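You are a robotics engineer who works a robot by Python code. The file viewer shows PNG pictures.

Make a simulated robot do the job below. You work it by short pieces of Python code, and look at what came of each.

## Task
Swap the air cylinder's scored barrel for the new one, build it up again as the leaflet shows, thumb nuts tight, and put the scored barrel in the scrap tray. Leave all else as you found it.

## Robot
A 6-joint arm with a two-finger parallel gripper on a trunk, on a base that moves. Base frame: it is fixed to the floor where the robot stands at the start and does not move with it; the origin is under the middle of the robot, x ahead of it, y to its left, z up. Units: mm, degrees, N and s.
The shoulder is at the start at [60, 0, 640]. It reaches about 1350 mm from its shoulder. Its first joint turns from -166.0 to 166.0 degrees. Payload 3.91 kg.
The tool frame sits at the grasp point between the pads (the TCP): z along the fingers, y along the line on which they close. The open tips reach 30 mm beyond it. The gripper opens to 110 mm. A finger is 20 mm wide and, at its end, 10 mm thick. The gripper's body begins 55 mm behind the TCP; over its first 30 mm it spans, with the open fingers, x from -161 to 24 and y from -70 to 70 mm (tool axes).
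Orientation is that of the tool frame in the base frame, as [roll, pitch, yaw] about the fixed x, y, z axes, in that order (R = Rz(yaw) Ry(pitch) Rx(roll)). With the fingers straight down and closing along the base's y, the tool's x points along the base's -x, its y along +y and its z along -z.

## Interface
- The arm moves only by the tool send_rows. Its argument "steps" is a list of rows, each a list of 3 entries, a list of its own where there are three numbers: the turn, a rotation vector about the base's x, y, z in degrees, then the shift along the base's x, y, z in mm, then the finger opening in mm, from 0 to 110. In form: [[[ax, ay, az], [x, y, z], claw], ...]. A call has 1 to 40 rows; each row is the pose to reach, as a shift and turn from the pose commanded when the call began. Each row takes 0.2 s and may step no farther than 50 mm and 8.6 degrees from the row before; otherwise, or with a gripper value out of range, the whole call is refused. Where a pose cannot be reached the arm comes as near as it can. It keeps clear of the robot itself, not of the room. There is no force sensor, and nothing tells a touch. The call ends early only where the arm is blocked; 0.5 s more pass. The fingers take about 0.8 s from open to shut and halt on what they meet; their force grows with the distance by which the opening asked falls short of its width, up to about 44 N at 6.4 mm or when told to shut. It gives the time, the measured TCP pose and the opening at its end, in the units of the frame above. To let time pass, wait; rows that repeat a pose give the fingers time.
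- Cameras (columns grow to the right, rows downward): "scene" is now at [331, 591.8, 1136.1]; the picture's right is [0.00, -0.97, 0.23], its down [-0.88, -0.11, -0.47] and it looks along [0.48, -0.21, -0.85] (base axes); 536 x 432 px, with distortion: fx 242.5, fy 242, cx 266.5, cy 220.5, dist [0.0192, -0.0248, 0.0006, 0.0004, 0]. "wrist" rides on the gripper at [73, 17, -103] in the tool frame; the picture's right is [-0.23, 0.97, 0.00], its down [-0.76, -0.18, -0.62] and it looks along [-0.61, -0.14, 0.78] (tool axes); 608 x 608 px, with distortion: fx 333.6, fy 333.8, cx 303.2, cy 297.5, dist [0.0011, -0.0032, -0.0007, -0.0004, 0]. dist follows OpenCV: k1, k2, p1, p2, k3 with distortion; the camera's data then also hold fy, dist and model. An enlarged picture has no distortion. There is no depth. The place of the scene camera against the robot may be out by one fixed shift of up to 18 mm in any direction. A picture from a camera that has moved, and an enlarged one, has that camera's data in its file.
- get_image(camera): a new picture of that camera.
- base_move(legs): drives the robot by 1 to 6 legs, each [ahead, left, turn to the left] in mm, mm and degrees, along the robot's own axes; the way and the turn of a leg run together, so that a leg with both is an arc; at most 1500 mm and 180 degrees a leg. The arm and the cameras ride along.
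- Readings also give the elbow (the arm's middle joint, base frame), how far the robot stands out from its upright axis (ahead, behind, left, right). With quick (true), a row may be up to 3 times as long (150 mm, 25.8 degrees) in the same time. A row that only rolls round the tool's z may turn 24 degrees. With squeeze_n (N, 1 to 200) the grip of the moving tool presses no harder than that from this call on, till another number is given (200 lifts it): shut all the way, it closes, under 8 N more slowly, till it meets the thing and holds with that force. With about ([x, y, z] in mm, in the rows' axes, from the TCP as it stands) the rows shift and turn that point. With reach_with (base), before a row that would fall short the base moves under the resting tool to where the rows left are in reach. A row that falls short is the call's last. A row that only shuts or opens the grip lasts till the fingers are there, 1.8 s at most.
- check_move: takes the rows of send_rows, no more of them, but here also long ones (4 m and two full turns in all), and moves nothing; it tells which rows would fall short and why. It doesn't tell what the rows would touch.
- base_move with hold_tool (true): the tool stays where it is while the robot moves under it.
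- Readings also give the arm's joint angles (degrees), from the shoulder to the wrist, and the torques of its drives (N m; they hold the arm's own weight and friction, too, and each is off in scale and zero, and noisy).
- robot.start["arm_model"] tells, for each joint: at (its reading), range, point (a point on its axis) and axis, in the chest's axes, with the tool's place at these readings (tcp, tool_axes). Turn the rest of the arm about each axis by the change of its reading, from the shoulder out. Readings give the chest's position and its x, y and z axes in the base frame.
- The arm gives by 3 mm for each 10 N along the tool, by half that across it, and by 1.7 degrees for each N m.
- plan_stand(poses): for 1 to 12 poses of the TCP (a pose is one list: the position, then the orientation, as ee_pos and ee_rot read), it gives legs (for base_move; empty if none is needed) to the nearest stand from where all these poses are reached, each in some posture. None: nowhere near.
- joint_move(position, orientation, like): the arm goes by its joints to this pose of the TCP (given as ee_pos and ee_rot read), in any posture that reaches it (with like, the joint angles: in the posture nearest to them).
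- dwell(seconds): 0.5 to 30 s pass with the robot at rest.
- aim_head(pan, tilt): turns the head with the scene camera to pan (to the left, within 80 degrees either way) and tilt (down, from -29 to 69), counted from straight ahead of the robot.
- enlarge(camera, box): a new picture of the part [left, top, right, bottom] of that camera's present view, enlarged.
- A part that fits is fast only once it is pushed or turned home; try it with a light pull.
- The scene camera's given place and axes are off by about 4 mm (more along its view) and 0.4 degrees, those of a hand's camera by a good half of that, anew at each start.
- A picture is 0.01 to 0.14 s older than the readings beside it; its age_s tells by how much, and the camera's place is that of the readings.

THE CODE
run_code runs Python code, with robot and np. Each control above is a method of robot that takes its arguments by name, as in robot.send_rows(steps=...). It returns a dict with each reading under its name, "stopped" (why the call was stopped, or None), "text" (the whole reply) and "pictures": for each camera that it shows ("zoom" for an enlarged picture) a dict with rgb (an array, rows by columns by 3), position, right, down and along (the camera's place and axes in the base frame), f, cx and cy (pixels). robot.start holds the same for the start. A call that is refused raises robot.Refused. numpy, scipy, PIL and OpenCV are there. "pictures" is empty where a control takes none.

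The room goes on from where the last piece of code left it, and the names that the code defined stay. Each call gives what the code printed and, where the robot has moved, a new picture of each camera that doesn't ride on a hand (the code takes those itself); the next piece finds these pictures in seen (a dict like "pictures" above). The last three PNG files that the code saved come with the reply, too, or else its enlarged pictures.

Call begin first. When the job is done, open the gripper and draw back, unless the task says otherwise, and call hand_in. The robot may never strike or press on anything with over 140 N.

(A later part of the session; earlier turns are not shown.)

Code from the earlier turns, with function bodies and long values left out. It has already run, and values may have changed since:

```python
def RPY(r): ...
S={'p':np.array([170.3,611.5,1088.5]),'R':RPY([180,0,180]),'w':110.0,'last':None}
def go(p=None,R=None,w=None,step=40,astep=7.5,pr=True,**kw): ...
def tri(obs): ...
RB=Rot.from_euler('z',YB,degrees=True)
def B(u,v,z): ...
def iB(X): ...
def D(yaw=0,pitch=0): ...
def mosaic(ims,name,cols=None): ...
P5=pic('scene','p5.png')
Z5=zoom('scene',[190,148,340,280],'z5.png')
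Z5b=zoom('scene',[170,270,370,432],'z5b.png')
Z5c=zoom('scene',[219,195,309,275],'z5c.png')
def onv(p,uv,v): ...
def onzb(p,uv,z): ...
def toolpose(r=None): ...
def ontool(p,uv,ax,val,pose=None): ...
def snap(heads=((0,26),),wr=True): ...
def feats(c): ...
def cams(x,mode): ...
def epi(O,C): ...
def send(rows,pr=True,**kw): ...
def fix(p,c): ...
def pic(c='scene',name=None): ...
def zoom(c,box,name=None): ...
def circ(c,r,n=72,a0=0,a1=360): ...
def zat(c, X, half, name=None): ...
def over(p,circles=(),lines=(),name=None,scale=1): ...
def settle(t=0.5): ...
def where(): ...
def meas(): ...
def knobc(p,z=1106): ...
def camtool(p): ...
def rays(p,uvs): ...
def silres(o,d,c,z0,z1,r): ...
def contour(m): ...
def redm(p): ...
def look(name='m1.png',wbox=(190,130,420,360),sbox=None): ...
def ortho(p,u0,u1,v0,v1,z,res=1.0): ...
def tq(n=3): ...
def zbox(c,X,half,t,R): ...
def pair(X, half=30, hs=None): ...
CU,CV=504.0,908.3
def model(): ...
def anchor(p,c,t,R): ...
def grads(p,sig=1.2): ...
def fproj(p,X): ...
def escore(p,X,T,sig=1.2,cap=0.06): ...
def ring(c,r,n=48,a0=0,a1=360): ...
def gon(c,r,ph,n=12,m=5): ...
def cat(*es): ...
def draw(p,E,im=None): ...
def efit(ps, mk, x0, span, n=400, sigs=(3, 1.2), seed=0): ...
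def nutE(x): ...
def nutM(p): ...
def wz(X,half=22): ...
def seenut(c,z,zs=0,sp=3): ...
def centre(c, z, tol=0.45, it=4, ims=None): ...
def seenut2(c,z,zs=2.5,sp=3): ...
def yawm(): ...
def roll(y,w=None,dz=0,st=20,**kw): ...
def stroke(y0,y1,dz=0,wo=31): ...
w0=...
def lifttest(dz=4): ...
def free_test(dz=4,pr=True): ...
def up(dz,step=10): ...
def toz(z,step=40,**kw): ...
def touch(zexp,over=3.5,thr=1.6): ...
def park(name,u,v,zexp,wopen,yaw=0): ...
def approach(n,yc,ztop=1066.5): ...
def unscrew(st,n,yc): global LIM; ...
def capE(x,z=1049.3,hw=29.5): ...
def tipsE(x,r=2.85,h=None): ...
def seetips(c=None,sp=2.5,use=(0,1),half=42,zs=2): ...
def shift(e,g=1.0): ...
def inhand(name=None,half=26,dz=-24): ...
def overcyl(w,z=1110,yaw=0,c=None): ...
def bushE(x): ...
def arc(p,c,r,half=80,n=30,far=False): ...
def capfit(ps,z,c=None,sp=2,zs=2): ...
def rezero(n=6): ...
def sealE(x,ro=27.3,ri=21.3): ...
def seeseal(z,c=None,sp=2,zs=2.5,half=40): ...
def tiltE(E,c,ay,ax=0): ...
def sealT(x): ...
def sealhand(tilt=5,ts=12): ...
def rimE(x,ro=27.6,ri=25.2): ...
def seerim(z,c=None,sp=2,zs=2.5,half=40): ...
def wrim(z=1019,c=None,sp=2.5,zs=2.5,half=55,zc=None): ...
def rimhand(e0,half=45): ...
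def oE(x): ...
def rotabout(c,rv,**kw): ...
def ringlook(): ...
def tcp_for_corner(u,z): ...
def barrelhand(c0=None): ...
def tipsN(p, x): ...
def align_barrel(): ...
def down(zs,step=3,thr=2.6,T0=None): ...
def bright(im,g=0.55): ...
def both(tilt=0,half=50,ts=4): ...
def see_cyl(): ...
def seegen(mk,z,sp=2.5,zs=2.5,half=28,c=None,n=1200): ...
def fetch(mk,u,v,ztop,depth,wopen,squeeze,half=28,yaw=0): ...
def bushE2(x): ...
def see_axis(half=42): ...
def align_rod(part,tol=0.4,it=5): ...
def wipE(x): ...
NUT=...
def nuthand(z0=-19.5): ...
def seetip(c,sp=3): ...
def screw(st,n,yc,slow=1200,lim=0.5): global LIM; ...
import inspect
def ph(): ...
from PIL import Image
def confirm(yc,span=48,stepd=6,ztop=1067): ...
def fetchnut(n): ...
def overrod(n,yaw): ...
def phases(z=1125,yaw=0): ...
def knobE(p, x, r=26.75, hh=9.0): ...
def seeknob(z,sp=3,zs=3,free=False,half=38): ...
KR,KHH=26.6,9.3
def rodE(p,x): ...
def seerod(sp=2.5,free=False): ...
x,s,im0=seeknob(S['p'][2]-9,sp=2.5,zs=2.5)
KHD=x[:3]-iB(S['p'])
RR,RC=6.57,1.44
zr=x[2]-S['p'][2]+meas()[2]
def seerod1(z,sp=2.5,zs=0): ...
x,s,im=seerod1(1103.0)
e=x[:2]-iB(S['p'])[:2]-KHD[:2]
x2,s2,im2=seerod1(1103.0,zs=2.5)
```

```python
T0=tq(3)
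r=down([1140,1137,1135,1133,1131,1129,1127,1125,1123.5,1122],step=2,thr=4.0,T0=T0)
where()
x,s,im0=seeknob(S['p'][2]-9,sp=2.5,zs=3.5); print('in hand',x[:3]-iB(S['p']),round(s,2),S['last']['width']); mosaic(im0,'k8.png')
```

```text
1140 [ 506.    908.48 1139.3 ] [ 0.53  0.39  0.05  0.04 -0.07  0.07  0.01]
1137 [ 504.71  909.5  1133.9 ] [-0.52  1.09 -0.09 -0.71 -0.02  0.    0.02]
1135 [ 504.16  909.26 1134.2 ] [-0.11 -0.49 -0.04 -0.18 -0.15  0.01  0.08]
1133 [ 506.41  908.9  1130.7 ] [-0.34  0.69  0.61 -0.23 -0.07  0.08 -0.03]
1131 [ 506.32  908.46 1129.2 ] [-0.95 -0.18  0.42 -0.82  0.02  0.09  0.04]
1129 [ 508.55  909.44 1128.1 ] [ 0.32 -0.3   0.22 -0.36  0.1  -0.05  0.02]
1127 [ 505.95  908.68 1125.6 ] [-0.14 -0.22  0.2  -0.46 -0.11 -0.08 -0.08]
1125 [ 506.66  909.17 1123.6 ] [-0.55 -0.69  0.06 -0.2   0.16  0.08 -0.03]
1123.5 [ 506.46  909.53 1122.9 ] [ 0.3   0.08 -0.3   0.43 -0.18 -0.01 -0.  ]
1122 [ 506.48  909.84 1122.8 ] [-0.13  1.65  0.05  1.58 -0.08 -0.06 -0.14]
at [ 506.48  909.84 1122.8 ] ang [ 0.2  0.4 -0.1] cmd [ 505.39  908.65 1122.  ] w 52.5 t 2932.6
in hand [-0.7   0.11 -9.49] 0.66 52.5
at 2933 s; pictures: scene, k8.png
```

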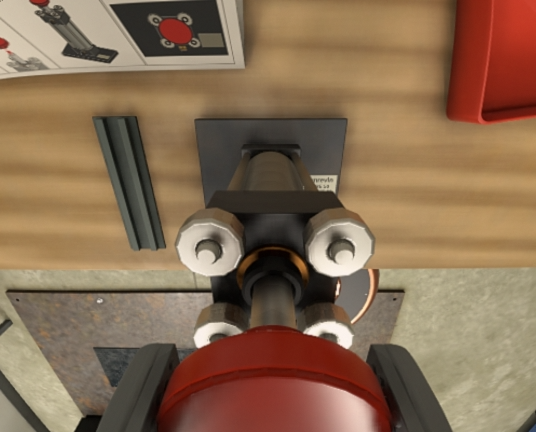

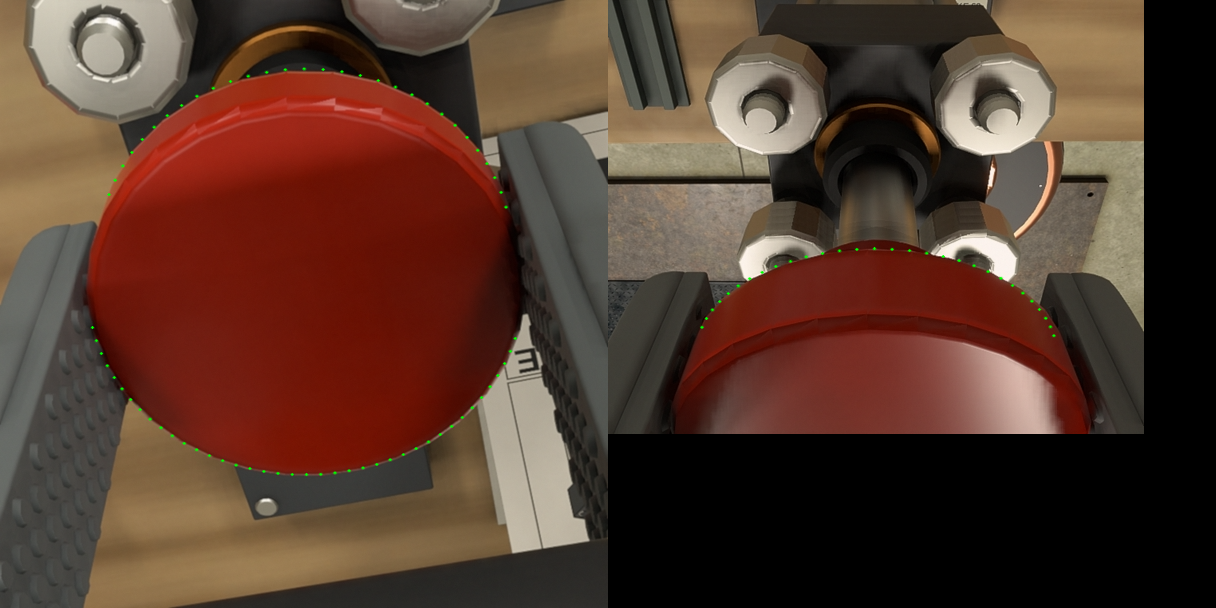

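```python
r=down(np.arange(1121,1110,-1.0),step=1,thr=15.0,T0=T0)
where()
x,s,im0=seeknob(S['p'][2]-9,sp=2.5,zs=4.5); print('in hand',x[:3]-iB(S['p']),round(s,2),S['last']['width']); mosaic(im0,'k9.png')
```

```text
1121.0 [ 506.41  909.31 1123.  ] [ 0.3   3.21 -0.01  3.14 -0.11 -0.05  0.08]
1120.0 [ 506.44  909.63 1123.  ] [-0.14  4.9   0.09  4.8  -0.01  0.07  0.04]
1119.0 [ 506.27  909.07 1123.  ] [ 0.18  6.63  0.23  6.28 -0.21  0.01  0.01]
1118.0 [ 506.95  909.24 1122.2 ] [ 0.32  6.62  0.1   8.06 -0.3   0.05 -0.01]
1117.0 [ 506.51  909.33 1122.1 ] [-0.19  9.47  0.27 10.39 -0.38  0.05  0.02]
1116.0 [ 506.51  909.33 1122.1 ] [ 0.09  9.46  0.67 10.55 -0.36  0.13 -0.07]
1115.0 [ 506.12  909.24 1122.7 ] [ 0.45 11.9   0.29 12.09 -0.11  0.18 -0.05]
1114.0 [ 506.15  907.49 1123.6 ] [ 0.53 12.81  0.62 14.16 -0.38  0.1   0.02]
1113.0 [ 506.27  907.83 1123.6 ] [-0.07 16.08 -0.11 17.04 -0.26 -0.15  0.04]
resistance
at [ 506.27  907.83 1123.6 ] ang [0.2 0.2 0. ] cmd [ 505.39  908.65 1113.  ] w 52.5 t 2944.7
in hand [-0.68  0.1  -9.45] 0.66 52.5
at 2945 s; pictures: scene, k9.png
```

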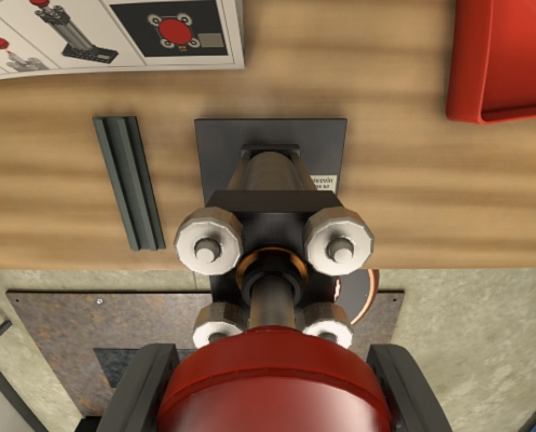

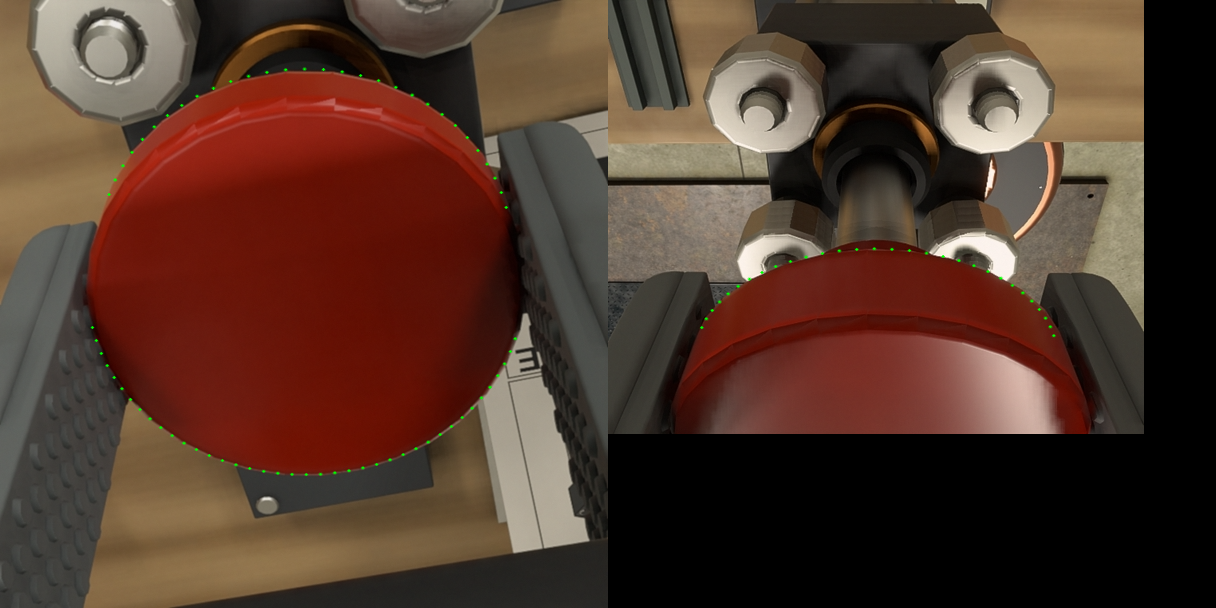

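```python
toz(1123,2); settle(); ims=[]
for z in [1126,1129,1133,1138,1143]:
    toz(z,2); T=tq(2); print(z,meas(),T-T0)
a,b=pair((CU,CV,1095),35,35); mosaic([a['rgb'],b['rgb']],'k10.png')
```

```text
1126 [ 506.2   908.53 1122.6 ] [ 0.35 -2.53  0.79 -3.56 -0.23  0.06  0.03]
1129 [ 506.73  909.7  1124.9 ] [-0.25 -3.42  0.4  -3.45  0.05 -0.08 -0.01]
1133 [ 504.96  908.94 1130.  ] [ 0.36 -2.77  0.72 -3.47 -0.14  0.27 -0.08]
1138 [ 505.88  908.97 1134.3 ] [-0.54 -2.23  0.04 -2.61 -0.46  0.32  0.07]
1143 [ 508.19  908.01 1142.2 ] [ 1.06 -2.46  0.28 -2.73 -0.56  0.18 -0.06]
at 2956 s; pictures: scene, k10.png
```

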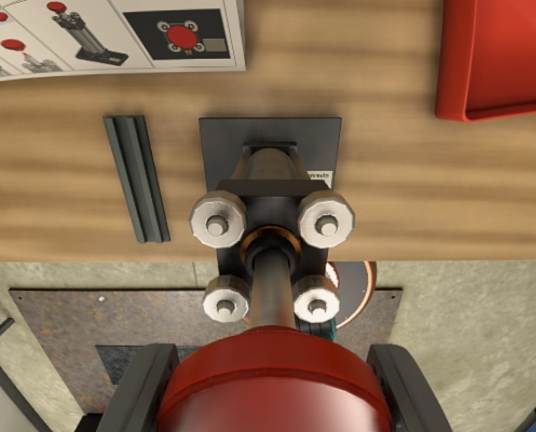

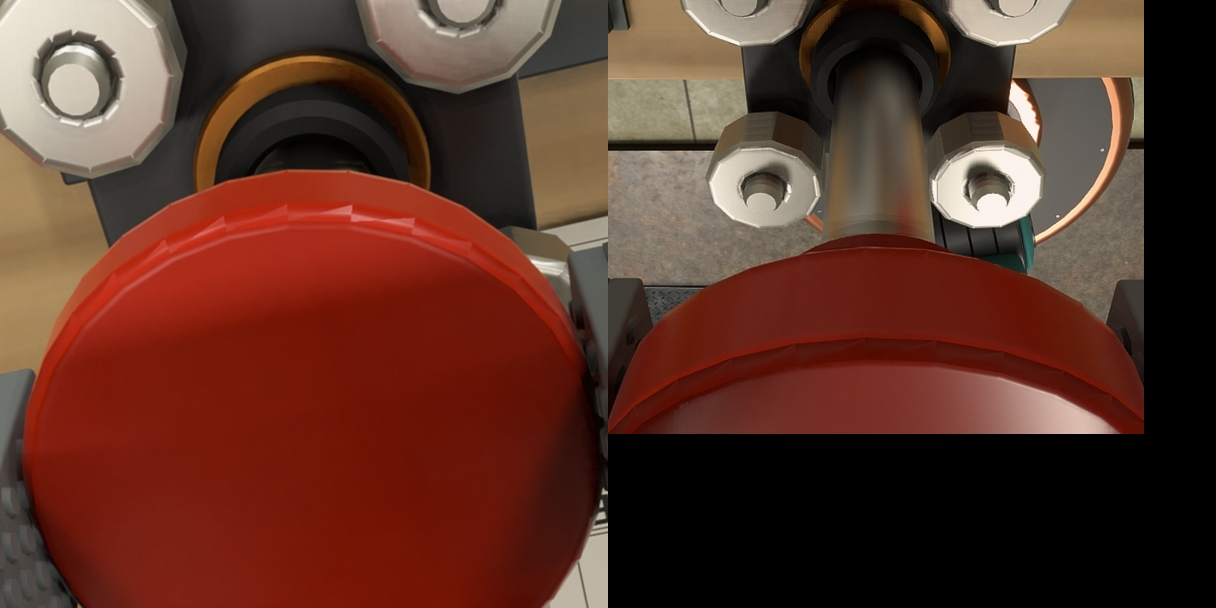

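```python
toz(1126,2); r=down([1124,1122,1120,1118],step=1,thr=6,T0=T0)
toz(1123,1); settle(); go(w=72,pr=False); settle(); toz(1160,6); toz(1200,15); settle()
x,s,im=seeknob(1113,sp=3,zs=3.5); print('knob',x,s); where()
mosaic(im,'k11.png')
```

```text
1124 [ 505.83  908.75 1123.4 ] [ 0.37 -2.24 -0.42 -2.71 -0.43  0.41 -0.02]
1122 [ 505.98  908.58 1123.3 ] [ 0.89  0.96  0.7   0.33 -0.51  0.26  0.04]
1120 [ 506.03  908.8  1123.2 ] [ 0.55  3.71  0.33  3.46 -0.34  0.14  0.02]
1118 [ 505.06  907.32 1122.1 ] [ 0.91  6.33  0.52  6.54 -0.68  0.18 -0.03]
resistance
knob [ 506.32  907.64 1114.7    26.6     9.3 ] 0.9506320406475697
at [ 503.87  909.59 1198.2 ] ang [-0.3  0.3  0. ] cmd [ 505.39  908.65 1200.  ] w 72.6 t 2971.5
at 2972 s; pictures: scene, k11.png
```

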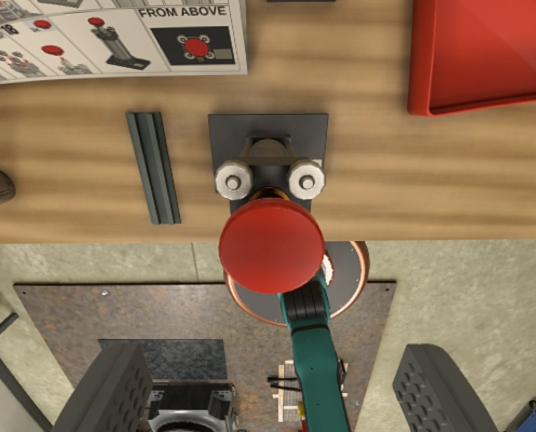

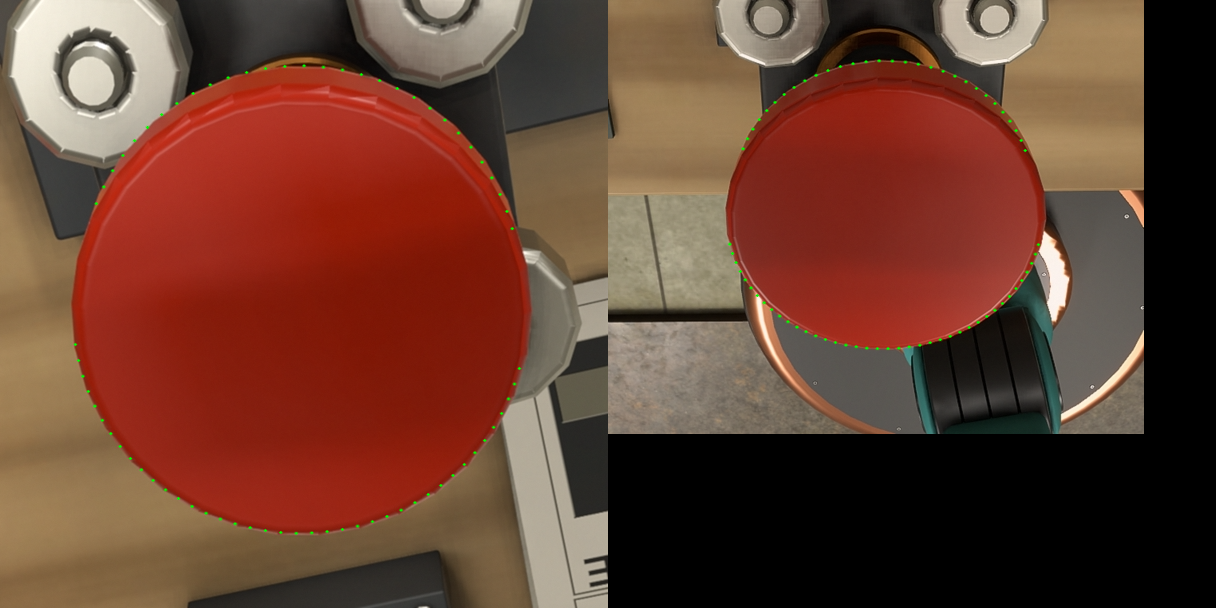

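```python
for nm in ['A1','A2','A3','A4','K0','K1','K2','KH','KP','N1','N2']:
    o=globals()[nm]
    try:
        L_=o if isinstance(o,(tuple,list)) else [o]
        print(nm,[(iB(p['position']).round(0),p['rgb'].shape,round(p['f']), 'pose' in p and iB(p['pose'][0]).round(1)) for p in L_ if isinstance(p,dict) and 'rgb' in p])
    except Exception as ex: print(nm,ex)
```

```text
A1 [(array([ 431.,  928., 1280.]), (608, 608, 3), 1127, array([ 502.6,  911.1, 1178.1]))]
A2 []
A3 [(array([ 519.,  979., 1281.]), (608, 608, 3), 1127, array([ 502.8,  910.7, 1179.6]))]
A4 [(array([ 505.,  841., 1194.]), (434, 536, 3), 487, array([ 502.8,  910.7, 1179.6]))]
K0 [(array([ 433.,  923., 1223.]), (608, 608, 3), 724, array([ 504. ,  907.9, 1123.8])), (array([ 574.,  909., 1139.]), (432, 536, 3), 242, array([ 504. ,  907.9, 1123.8]))]
K1 [(array([ 434.,  923., 1223.]), (608, 608, 3), 724, array([ 504.2,  907.7, 1123.8])), (array([ 574.,  909., 1139.]), (432, 536, 3), 242, array([ 504.2,  907.7, 1123.8]))]
K2 [(array([ 433.,  925., 1226.]), (608, 608, 3), 724, array([ 504.6,  908.4, 1124.7])), (array([ 574.,  910., 1142.]), (432, 536, 3), 242, array([ 504.6,  908.4, 1124.7]))]
KH [(array([ 434.,  926., 1295.]), (608, 608, 3), 724, array([ 504.4,  909.1, 1192.5])), (array([ 575.,  911., 1210.]), (432, 536, 3), 242, array([ 504.4,  909.1, 1192.5]))]
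KP [(array([351., 528., 983.]), (608, 608, 3), 724, array([420. , 513.7, 881.2]))]
N1 [(array([ 436.,  926., 1261.]), (608, 608, 3), 1121, array([ 504.9,  909.5, 1160.3]))]
N2 [(array([ 579.,  911., 1175.]), (434, 536, 3), 560, array([ 504.9,  909.5, 1160.3]))]
at 2972 s; pictures: none, as the robot has not moved
```

```python
for nm in ['K0','K1']:
    o=globals()[nm]; t,R=o[0]['pose']
    ps=[anchor(o[0],'wrist',t,R),anchor(o[1],'scene',t,R)]
    mk=lambda x:[knobE(p,x,x[3],x[4]) for p in ps]
    x,s=efit(ps,mk,[504,908,1113,KR,KHH],[3,3,4,0,0],n=1500); print(nm,x,s,'rel tcp',x[:3]-iB(t))
mosaic([draw(p,E) for p,E in zip(ps,mk(x))],'k12.png')
```

```text
K0 [ 504.57  908.18 1114.97   26.6     9.3 ] 0.6835563890562367 rel tcp [ 0.58  0.31 -8.83]
K1 [ 504.79  907.77 1115.01   26.6     9.3 ] 0.6809976845778426 rel tcp [ 0.56  0.04 -8.79]
at 2972 s; pictures: k12.png
```

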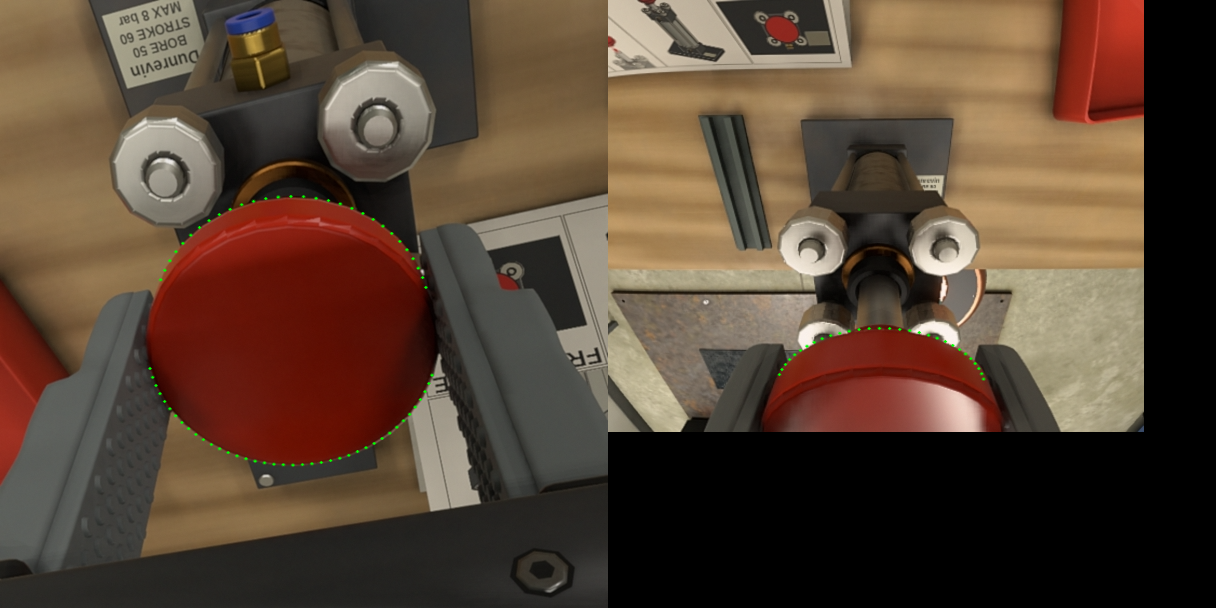

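```python
go(B(640,615,1200),D(0),w=80,pr=False); toz(1100,20); settle()
t=S['p'].copy(); R=RPY(S['last']['ee_rot'])
TA=anchor(pic('wrist'),'wrist',t,R); TB=anchor(pic('scene'),'scene',t,R)
Image.fromarray(TA['rgb']).save('t1.png'); where()
```

```text
at [ 639.22  616.03 1098.1 ] ang [-0.1  0.1 -0.1] cmd [ 640.  615. 1100.] w 79.9 t 2976.7
at 2977 s; pictures: scene, t1.png
```

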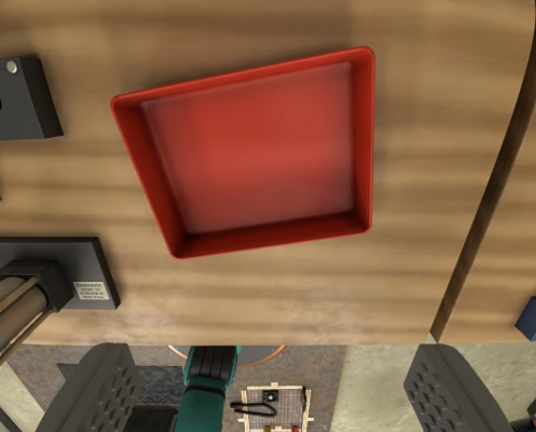

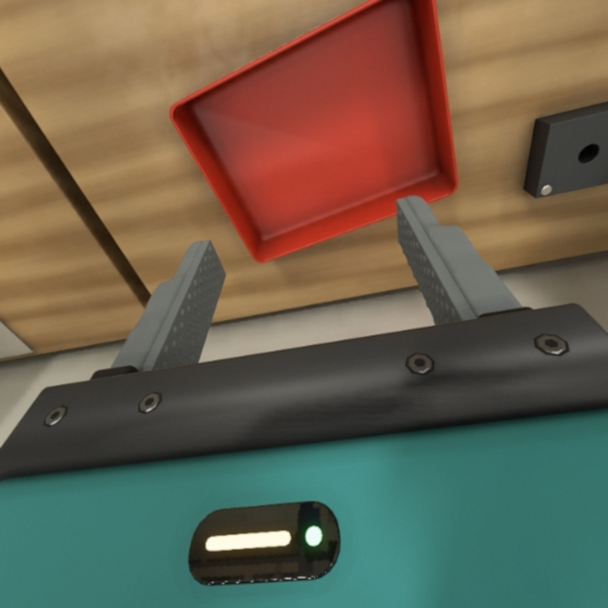

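```python
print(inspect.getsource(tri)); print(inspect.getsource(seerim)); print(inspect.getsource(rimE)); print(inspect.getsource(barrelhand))
fl=[(142,103),(351,62),(354,211),(187,235)]
Q=np.array([onzb(TB,uv,853) for uv in fl]); print(Q, Q.mean(0))
for ua,ub in [((172,108),(372,231)),((259,262),(373,48)),((457,190),(112,99))]:
    try: print(iB(tri([TA,TB],[ua,ub])[0]))
    except Exception as ex: print('tri',ex)
toz(1240,25); go(B(461,1335,1240),D(0),w=80,pr=False); toz(1040,25); settle()
x,s,im=seerim(970,sp=6,zs=4); print(x,s); mosaic(im,'s1.png')
```

```text
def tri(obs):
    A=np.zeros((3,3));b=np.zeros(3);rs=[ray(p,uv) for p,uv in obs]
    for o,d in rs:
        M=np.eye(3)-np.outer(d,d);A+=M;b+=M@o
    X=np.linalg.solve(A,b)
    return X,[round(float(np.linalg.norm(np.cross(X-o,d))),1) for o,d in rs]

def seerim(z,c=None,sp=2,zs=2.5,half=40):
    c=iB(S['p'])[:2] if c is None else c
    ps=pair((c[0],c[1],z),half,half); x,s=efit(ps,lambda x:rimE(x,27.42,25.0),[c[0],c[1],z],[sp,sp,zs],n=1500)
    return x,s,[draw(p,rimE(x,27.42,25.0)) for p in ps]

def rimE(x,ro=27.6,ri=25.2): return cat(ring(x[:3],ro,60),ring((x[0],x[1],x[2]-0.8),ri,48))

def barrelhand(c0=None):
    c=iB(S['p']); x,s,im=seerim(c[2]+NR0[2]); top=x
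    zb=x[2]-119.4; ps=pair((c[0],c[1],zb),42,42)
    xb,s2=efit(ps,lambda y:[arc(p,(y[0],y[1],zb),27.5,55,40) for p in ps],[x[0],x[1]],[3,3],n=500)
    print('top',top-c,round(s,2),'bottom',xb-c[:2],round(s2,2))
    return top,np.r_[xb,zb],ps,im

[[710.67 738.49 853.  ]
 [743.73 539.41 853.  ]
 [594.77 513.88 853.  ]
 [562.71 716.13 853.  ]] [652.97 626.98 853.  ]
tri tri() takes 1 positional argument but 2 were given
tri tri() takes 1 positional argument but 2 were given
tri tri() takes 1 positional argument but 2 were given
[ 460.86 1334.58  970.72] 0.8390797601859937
at 2986 s; pictures: scene, s1.png
```

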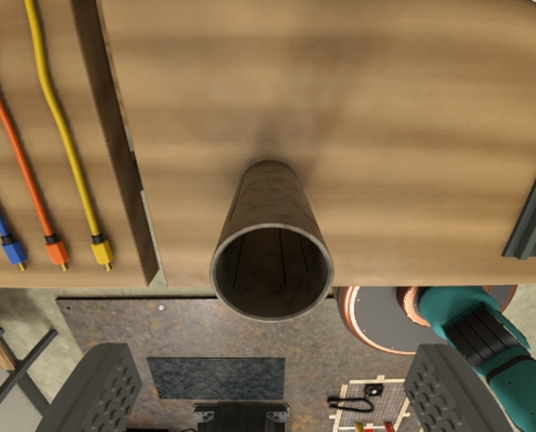

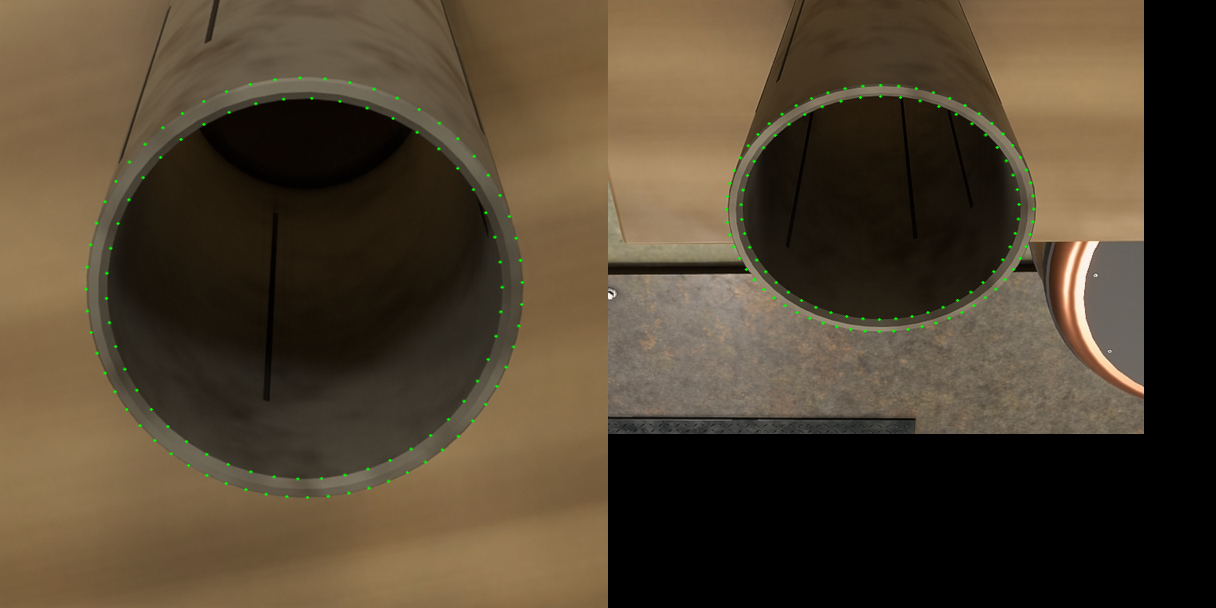

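```python
e=x-iB(S['p']); shift(e,0.9); toz(1005,10); settle()
for i in range(3):
    x,s,im=seerim(970.5,sp=3,zs=3); e=x-iB(S['p']); print(e,round(s,2))
    if np.linalg.norm(e[:2])<0.8 or i==2: break
    shift(e,0.7)
toz(958,6); settle(); where()
go(w=0,pr=False,squeeze_n=200); settle(); where()
for dz,st in [(3,1.5),(5,2),(6,2),(6,2),(6,2),(8,3),(10,3),(10,4),(15,5),(20,7)]:
    up(dz,st); settle(); print(round(S['p'][2]),S['last']['width'],end=' | ')
    assert S['last']['width']>50
a=pic('wrist'); Image.fromarray(a['rgb']).save('s2.png')
```

```text
[ -0.41   0.35 -33.07] 0.86
at [ 460.86 1335.56  957.5 ] ang [-0.1  0.1 -0.1] cmd [ 460.87 1334.62  958.  ] w 79.9 t 2992.2
at [ 460.88 1335.46  957.2 ] ang [-0.2  0.2 -0.1] cmd [ 460.87 1334.62  958.  ] w 54.5 t 2993.8
961 54.5 | 966 54.5 | 972 54.5 | 978 54.5 | 984 54.5 | 992 54.5 | 1002 54.5 | 1012 54.5 | 1027 54.5 | 1047 54.5 |
at 3009 s; pictures: scene, s2.png
```

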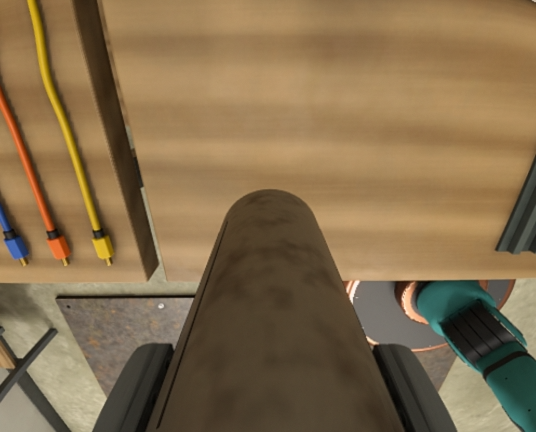

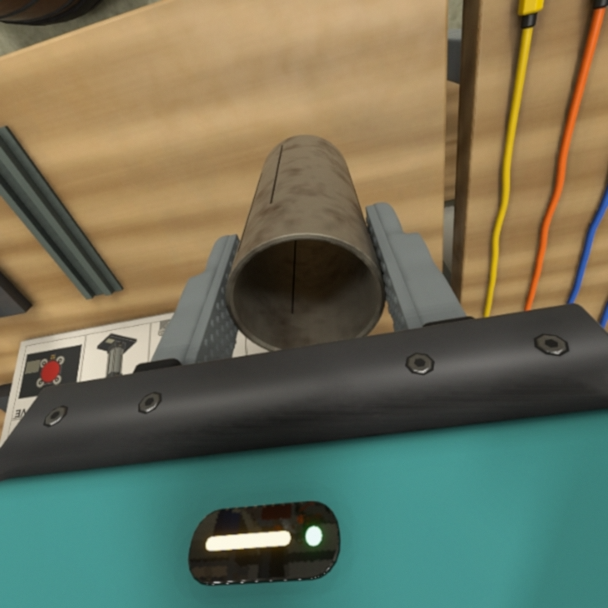

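```python
toz(1265,12); assert S['last']['width']>50
go(B(470,1100,1265),D(0),step=14,pr=False); assert S['last']['width']>50
w0=pic('wrist')
go(B(480,740,1265),D(0),step=14,pr=False); assert S['last']['width']>50
go(B(645,627,1200),D(0),step=14,pr=False); toz(1030,12); settle(); where()
a=pic('wrist'); mosaic([w0['rgb'],a['rgb']],'s3.png')
```

```text
NOTE ['out of reach, approached as far as the arm can: row 19 (row 19: joint 5 at its end (1 is at the shoulder); short by 12.0 mm and 0.0 degrees)']
STOPPED None
t 3013.0 pos [774.7, 1180.3, 1252.4] rot [179.9, -0.2, 165.7] w 54.5 stopped None q [-49.8, 19.0, 0.0, 45.6, 0.3, 115.1, 49.5]
Traceback (most recent call last):
  File "code171", line 1, in <module>
    toz(1265,12); assert S['last']['width']>50
    ~~~^^^^^^^^^
  File "code49", line 3, in toz
    def toz(z,step=40,**kw): return go(S['p']*[1,1,0]+[0,0,z],step=step,pr=False,**kw)
                                    ~~^^^^^^^^^^^^^^^^^^^^^^^^^^^^^^^^^^^^^^^^^^^^^^^^
  File "code4", line 39, in go
    return send(mkrows([(p,R,w)],step,astep),pr,**kw)
  File "code22", line 13, in send
    print('STOPPED',r['stopped']); sync(r); rd(r); raise RuntimeError('move ended early')
                                                   ^^^^^^^^^^^^^^^^^^^^^^^^^^^^^^^^^^^^^^
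RuntimeError: move ended early
at 3013 s; pictures: scene
```

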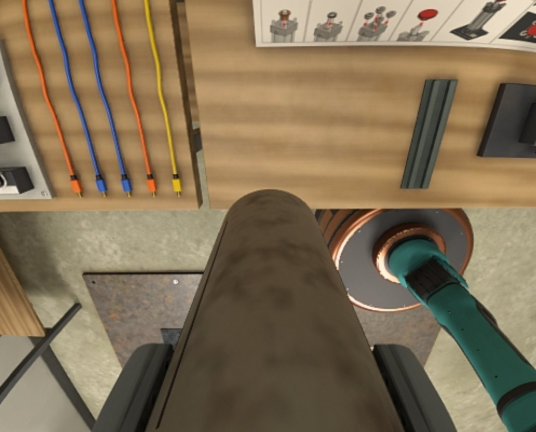

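```python
go(B(461,1300,1245),D(0),w=0,step=10,pr=False); go(B(465,1120,1250),D(0),step=14,pr=False); toz(1265,8); assert S['last']['width']>50
w0=pic('wrist')
go(B(480,740,1265),D(0),step=14,pr=False); assert S['last']['width']>50
go(B(645,627,1200),D(0),step=14,pr=False); toz(1030,12); settle(); where()
a=pic('wrist'); mosaic([w0['rgb'],a['rgb']],'s3.png')
```

```text
at [ 645.17  627.13 1030.1 ] ang [ 0.3 -0.2 -0.1] cmd [ 645.  627. 1030.] w 54.3 t 3033.3
at 3033 s; pictures: scene, s3.png
```

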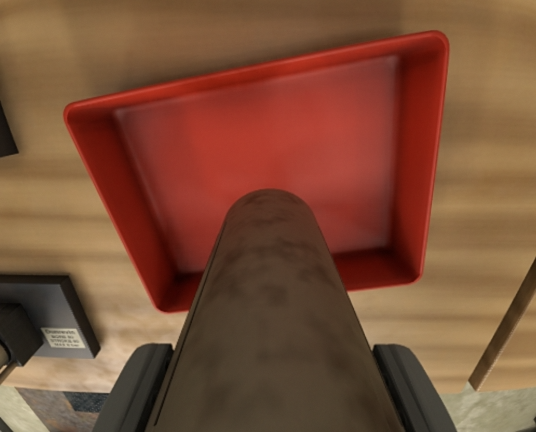

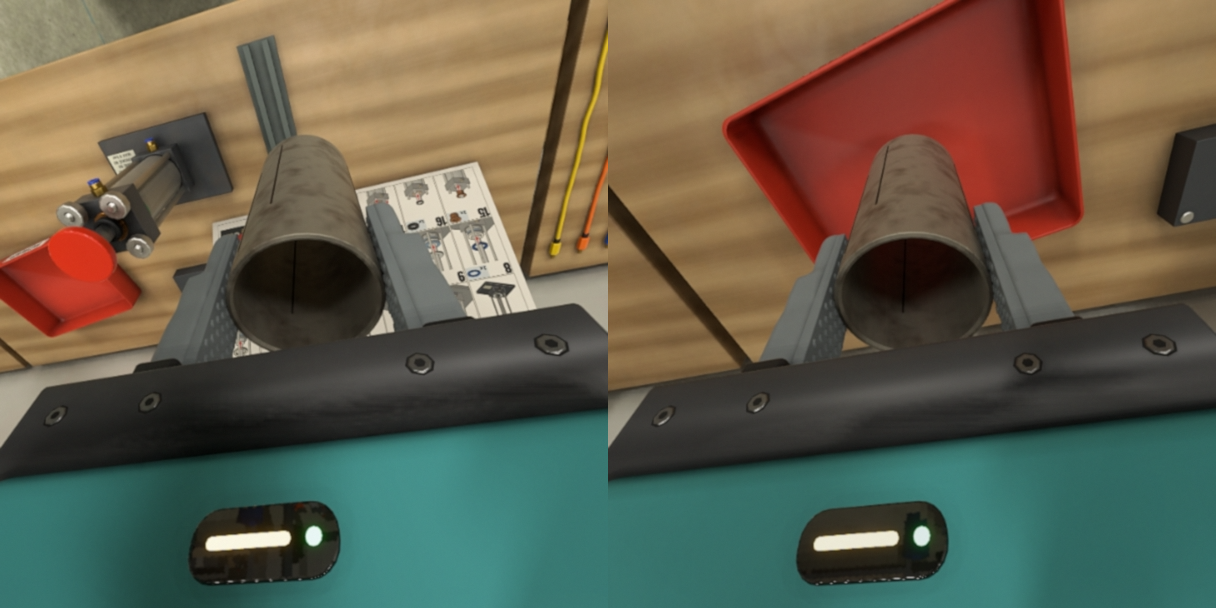

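```python
go(B(650,627,1030),pr=False); toz(978,7); settle()
r=down(np.arange(974,955,-1.5),step=1.5,thr=2.0); where(); print(r)
```

```text
974.0 [650.02 627.12 973.1 ] [-0.43 -1.33 -0.21 -0.32  0.   -0.06  0.05]
972.5 [650.   626.39 971.3 ] [-0.39 -1.24 -1.08  1.04  0.01 -0.01  0.  ]
971.0 [649.2 626.7 969.8] [-0.29 -1.25 -0.46  0.63  0.1   0.01 -0.07]
969.5 [649.8  627.99 967.2 ] [ 0.36 -0.38 -0.71  0.48 -0.17 -0.11  0.01]
968.0 [649.15 626.48 965.6 ] [-0.95 -0.42 -0.82  0.63 -0.06  0.14  0.01]
966.5 [649.66 627.33 964.8 ] [ 0.05 -0.64 -0.4   0.78  0.12  0.01 -0.17]
965.0 [650.05 625.37 963.5 ] [-0.36 -0.62 -0.73  0.91  0.03 -0.02 -0.04]
963.5 [649.83 627.48 962.3 ] [-0.06 -1.26 -0.23  0.16 -0.02  0.07 -0.01]
962.0 [650.1  627.24 961.7 ] [-0.08  1.09 -0.7   1.9   0.31  0.08 -0.08]
960.5 [650.12 627.55 961.6 ] [-0.36  3.69 -0.8   4.18  0.25  0.23  0.08]
resistance
at [650.12 627.55 961.6 ] ang [-0.1 -0.2  0. ] cmd [650.  627.  960.5] w 54.3 t 3053.6
False
at 3054 s; pictures: scene
```

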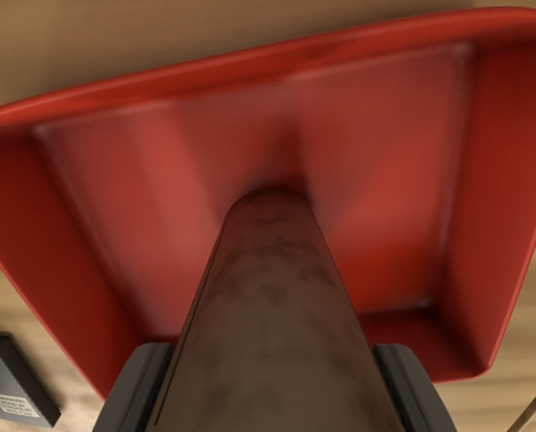

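```python
toz(962,1); settle(); go(w=80,pr=False); settle(); toz(1020,6); toz(1100,15); settle()
x,s,im=seerim(974.5,sp=4,zs=4); print(x,s)
a=pic('wrist'); mosaic([a['rgb'],im[1]],'s4.png')
```

```text
[651.63 626.45 974.13] 0.9246856993205825
at 3060 s; pictures: scene, s4.png
```

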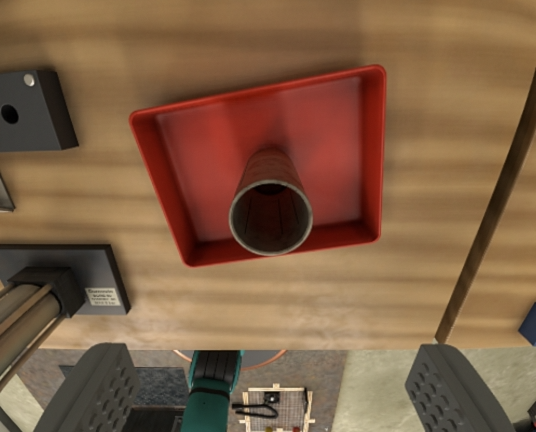

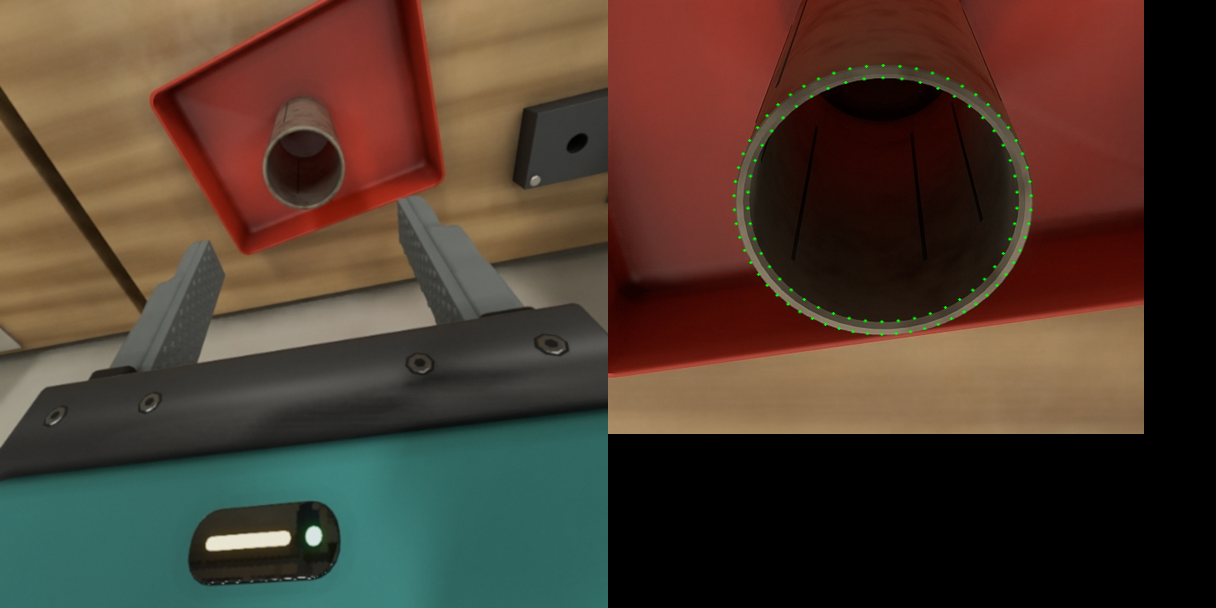

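```python
toz(1220,20); ims=[]
for n,off in [('FL',(0,12)),('FR',(0,-12)),('BR',(0,-12)),('BL',(0,12))]:
    c=NUT[n]+[0.8,0]
    go(B(c[0]+off[0],c[1]+off[1],1200),D(0),w=60,pr=False); toz(1165,10); settle()
    ps=pair((*c,1067),22,22); p=ps[0] if n[0]=='F' else ps[1]; m=nutM(p)
    x,s=efit([p],lambda x:[m(x)],[c[0],c[1],1067.3,15],[3,3,1.5,15],n=1500); print(n,x,round(x[3]%30,1),round(s,2)); ims.append(draw(p,m(x)))
    toz(1200,10)
mosaic(ims,'f1.png',2)
```

```text
FL [ 483.63  930.23 1065.49   19.51] 19.5 0.79
FR [ 481.88  885.49 1068.67   18.88] 18.9 0.57
BR [ 529.36  885.38 1067.31   22.7 ] 22.7 0.84
BL [ 529.77  930.31 1067.42   21.09] 21.1 0.85
at 3081 s; pictures: scene, f1.png
```

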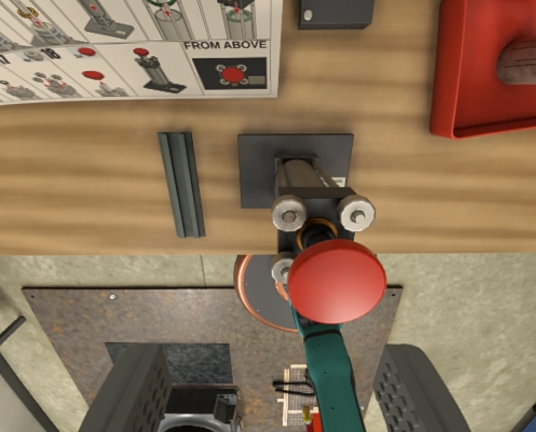

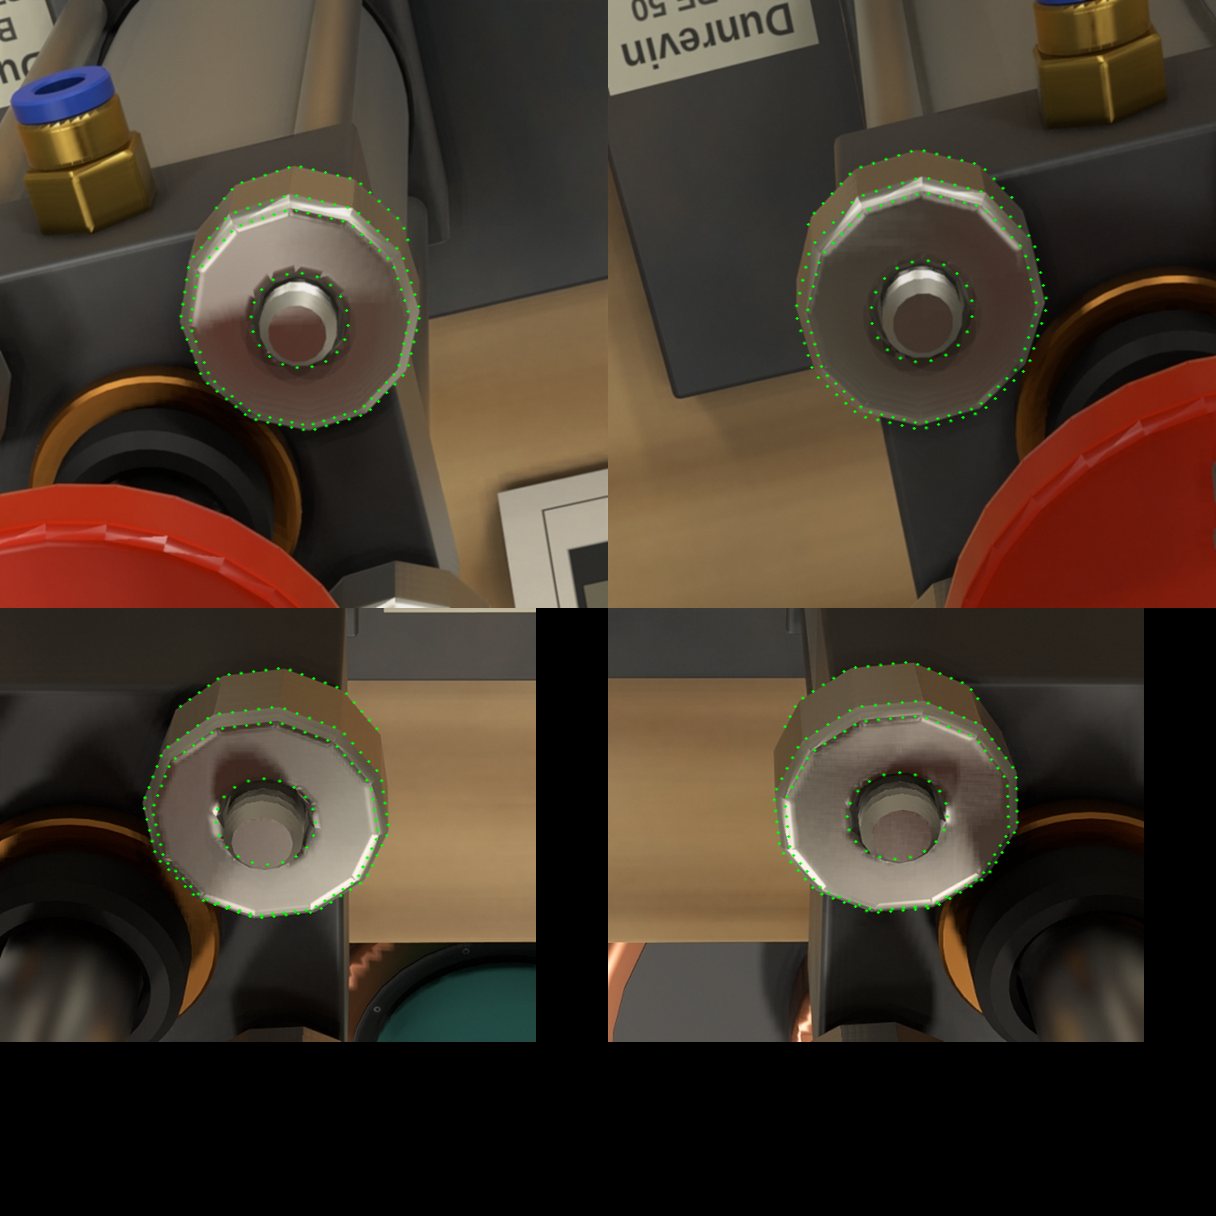

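```python
for nm in ['P3','P4','Z4','P5','Z5','Z5b','Z5c','V1','V1a','V1b','V1c']:
    o=globals()[nm]
    try: print(nm,iB(o['position']).round(0),o['rgb'].shape,round(o['f']),RB.inv().apply(o['along']).round(2),'pose' in o and iB(o['pose'][0]).round(0))
    except Exception as ex: print(nm,type(o))
go(B(330,904,1200),D(0),w=80,pr=False)
go(B(240,904,1050),D(0,30),pr=False,step=30)
go(B(220,904,950),D(0,50),pr=False,step=30)
r=robot.aim_head(pan=0,tilt=-29); settle(); where()
```

```text
P3 [ 410. 1151. 1165.] (432, 536, 3) 242 [ 0.85  0.01 -0.52] False
P4 [ 266.  903. 1194.] (432, 536, 3) 242 [ 0.93  0.01 -0.36] False
Z4 [ 266.  903. 1194.] (434, 536, 3) 940 [ 0.93  0.01 -0.36] False
P5 [ 289.  905. 1097.] (432, 536, 3) 242 [ 0.98  0.01 -0.19] False
Z5 [ 289.  905. 1097.] (434, 536, 3) 796 [ 0.98  0.01 -0.19] False
Z5b [ 289.  905. 1097.] (434, 536, 3) 646 [ 0.98  0.01 -0.19] False
Z5c [ 289.  905. 1097.] (434, 536, 3) 1313 [ 0.98  0.01 -0.19] False
V1 [ 307.  910. 1060.] (432, 536, 3) 242 [ 0.99  0.01 -0.12] [248. 909. 909.]
V1a [ 307.  910. 1060.] (434, 536, 3) 1020 [ 0.99  0.01 -0.12] [248. 909. 909.]
V1b [ 307.  910. 1060.] (434, 536, 3) 1318 [ 0.99  0.01 -0.12] [248. 909. 909.]
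V1c [ 307.  910. 1060.] (434, 536, 3) 1182 [ 0.99  0.01 -0.12] [248. 909. 909.]
at [218.92 904.85 948.9 ] ang [ -0.  -50.2  -0.1] cmd [220. 904. 950.] w 80.4 t 3088.8
at 3089 s; pictures: scene
```

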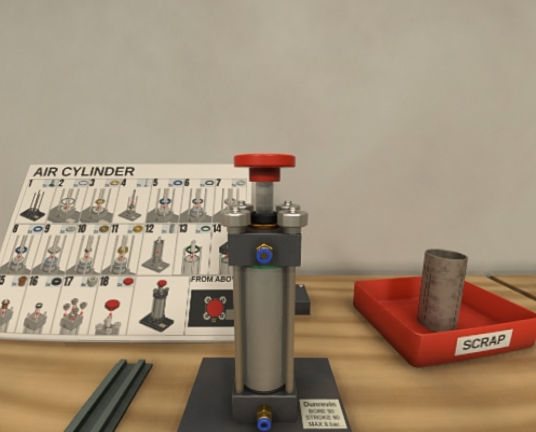

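```python
def samezoom(Z):
    # box of the present scene view that matches the old enlarged view
    h,w=Z['rgb'].shape[:2]; k=242.5/Z['f']
    l=266.5-Z['cx']*k; t=220.5-Z['cy']*k
    return zoom('scene',[max(0,l),max(0,t),min(536,l+w*k),min(432,t+h*k)])
N5,N5b,N5c=samezoom(Z5),samezoom(Z5b),samezoom(Z5c)
mosaic([Z5['rgb'],N5['rgb'],Z5b['rgb'],N5b['rgb'],Z5c['rgb'],N5c['rgb']],'f2.png',2)
mosaic([P5['rgb'],pic('scene')['rgb']],'f3.png',2)
```

```text
at 3089 s; pictures: f2.png, f3.png
```

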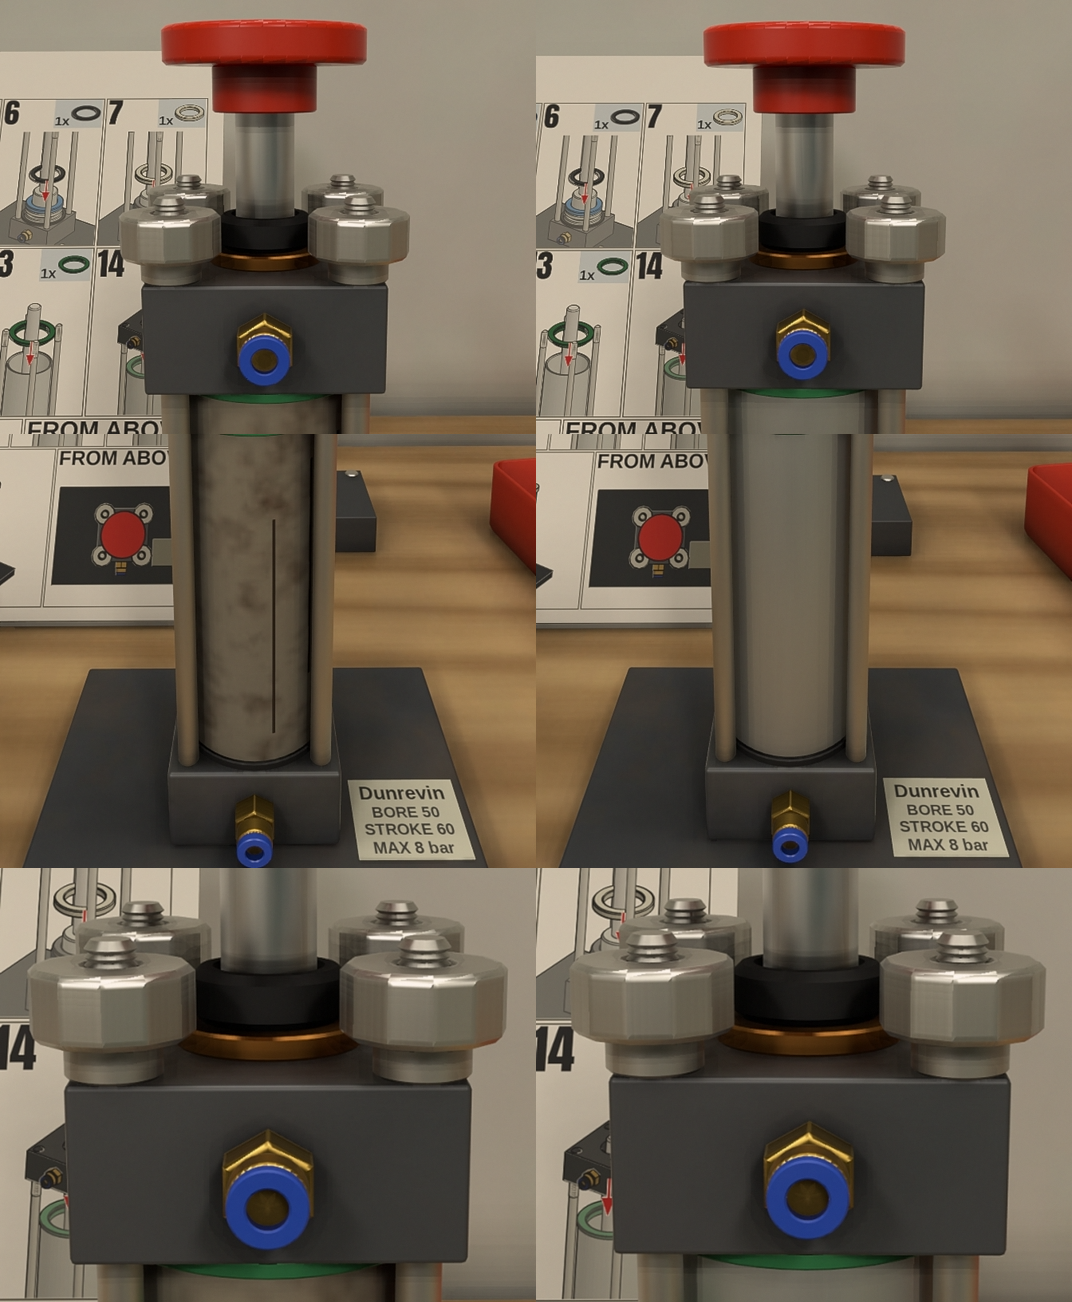

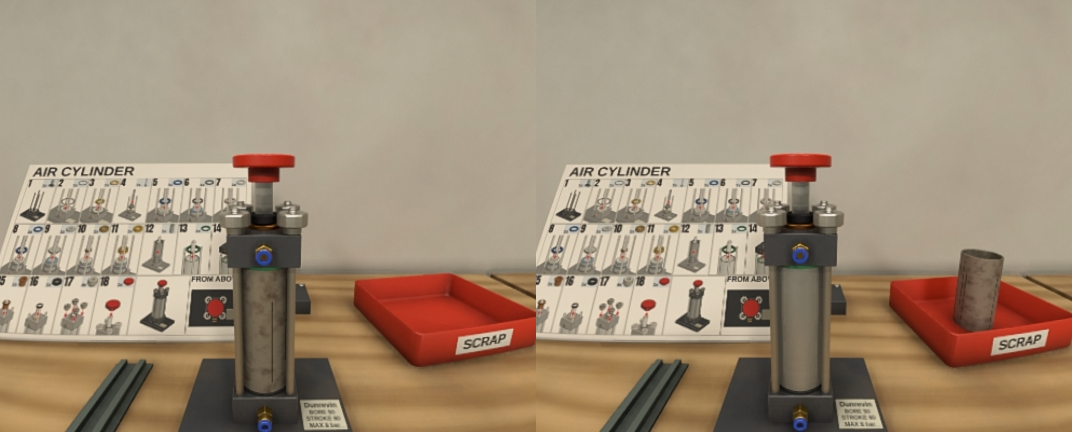

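Request:
hand_in()

```text
Handed in.
```

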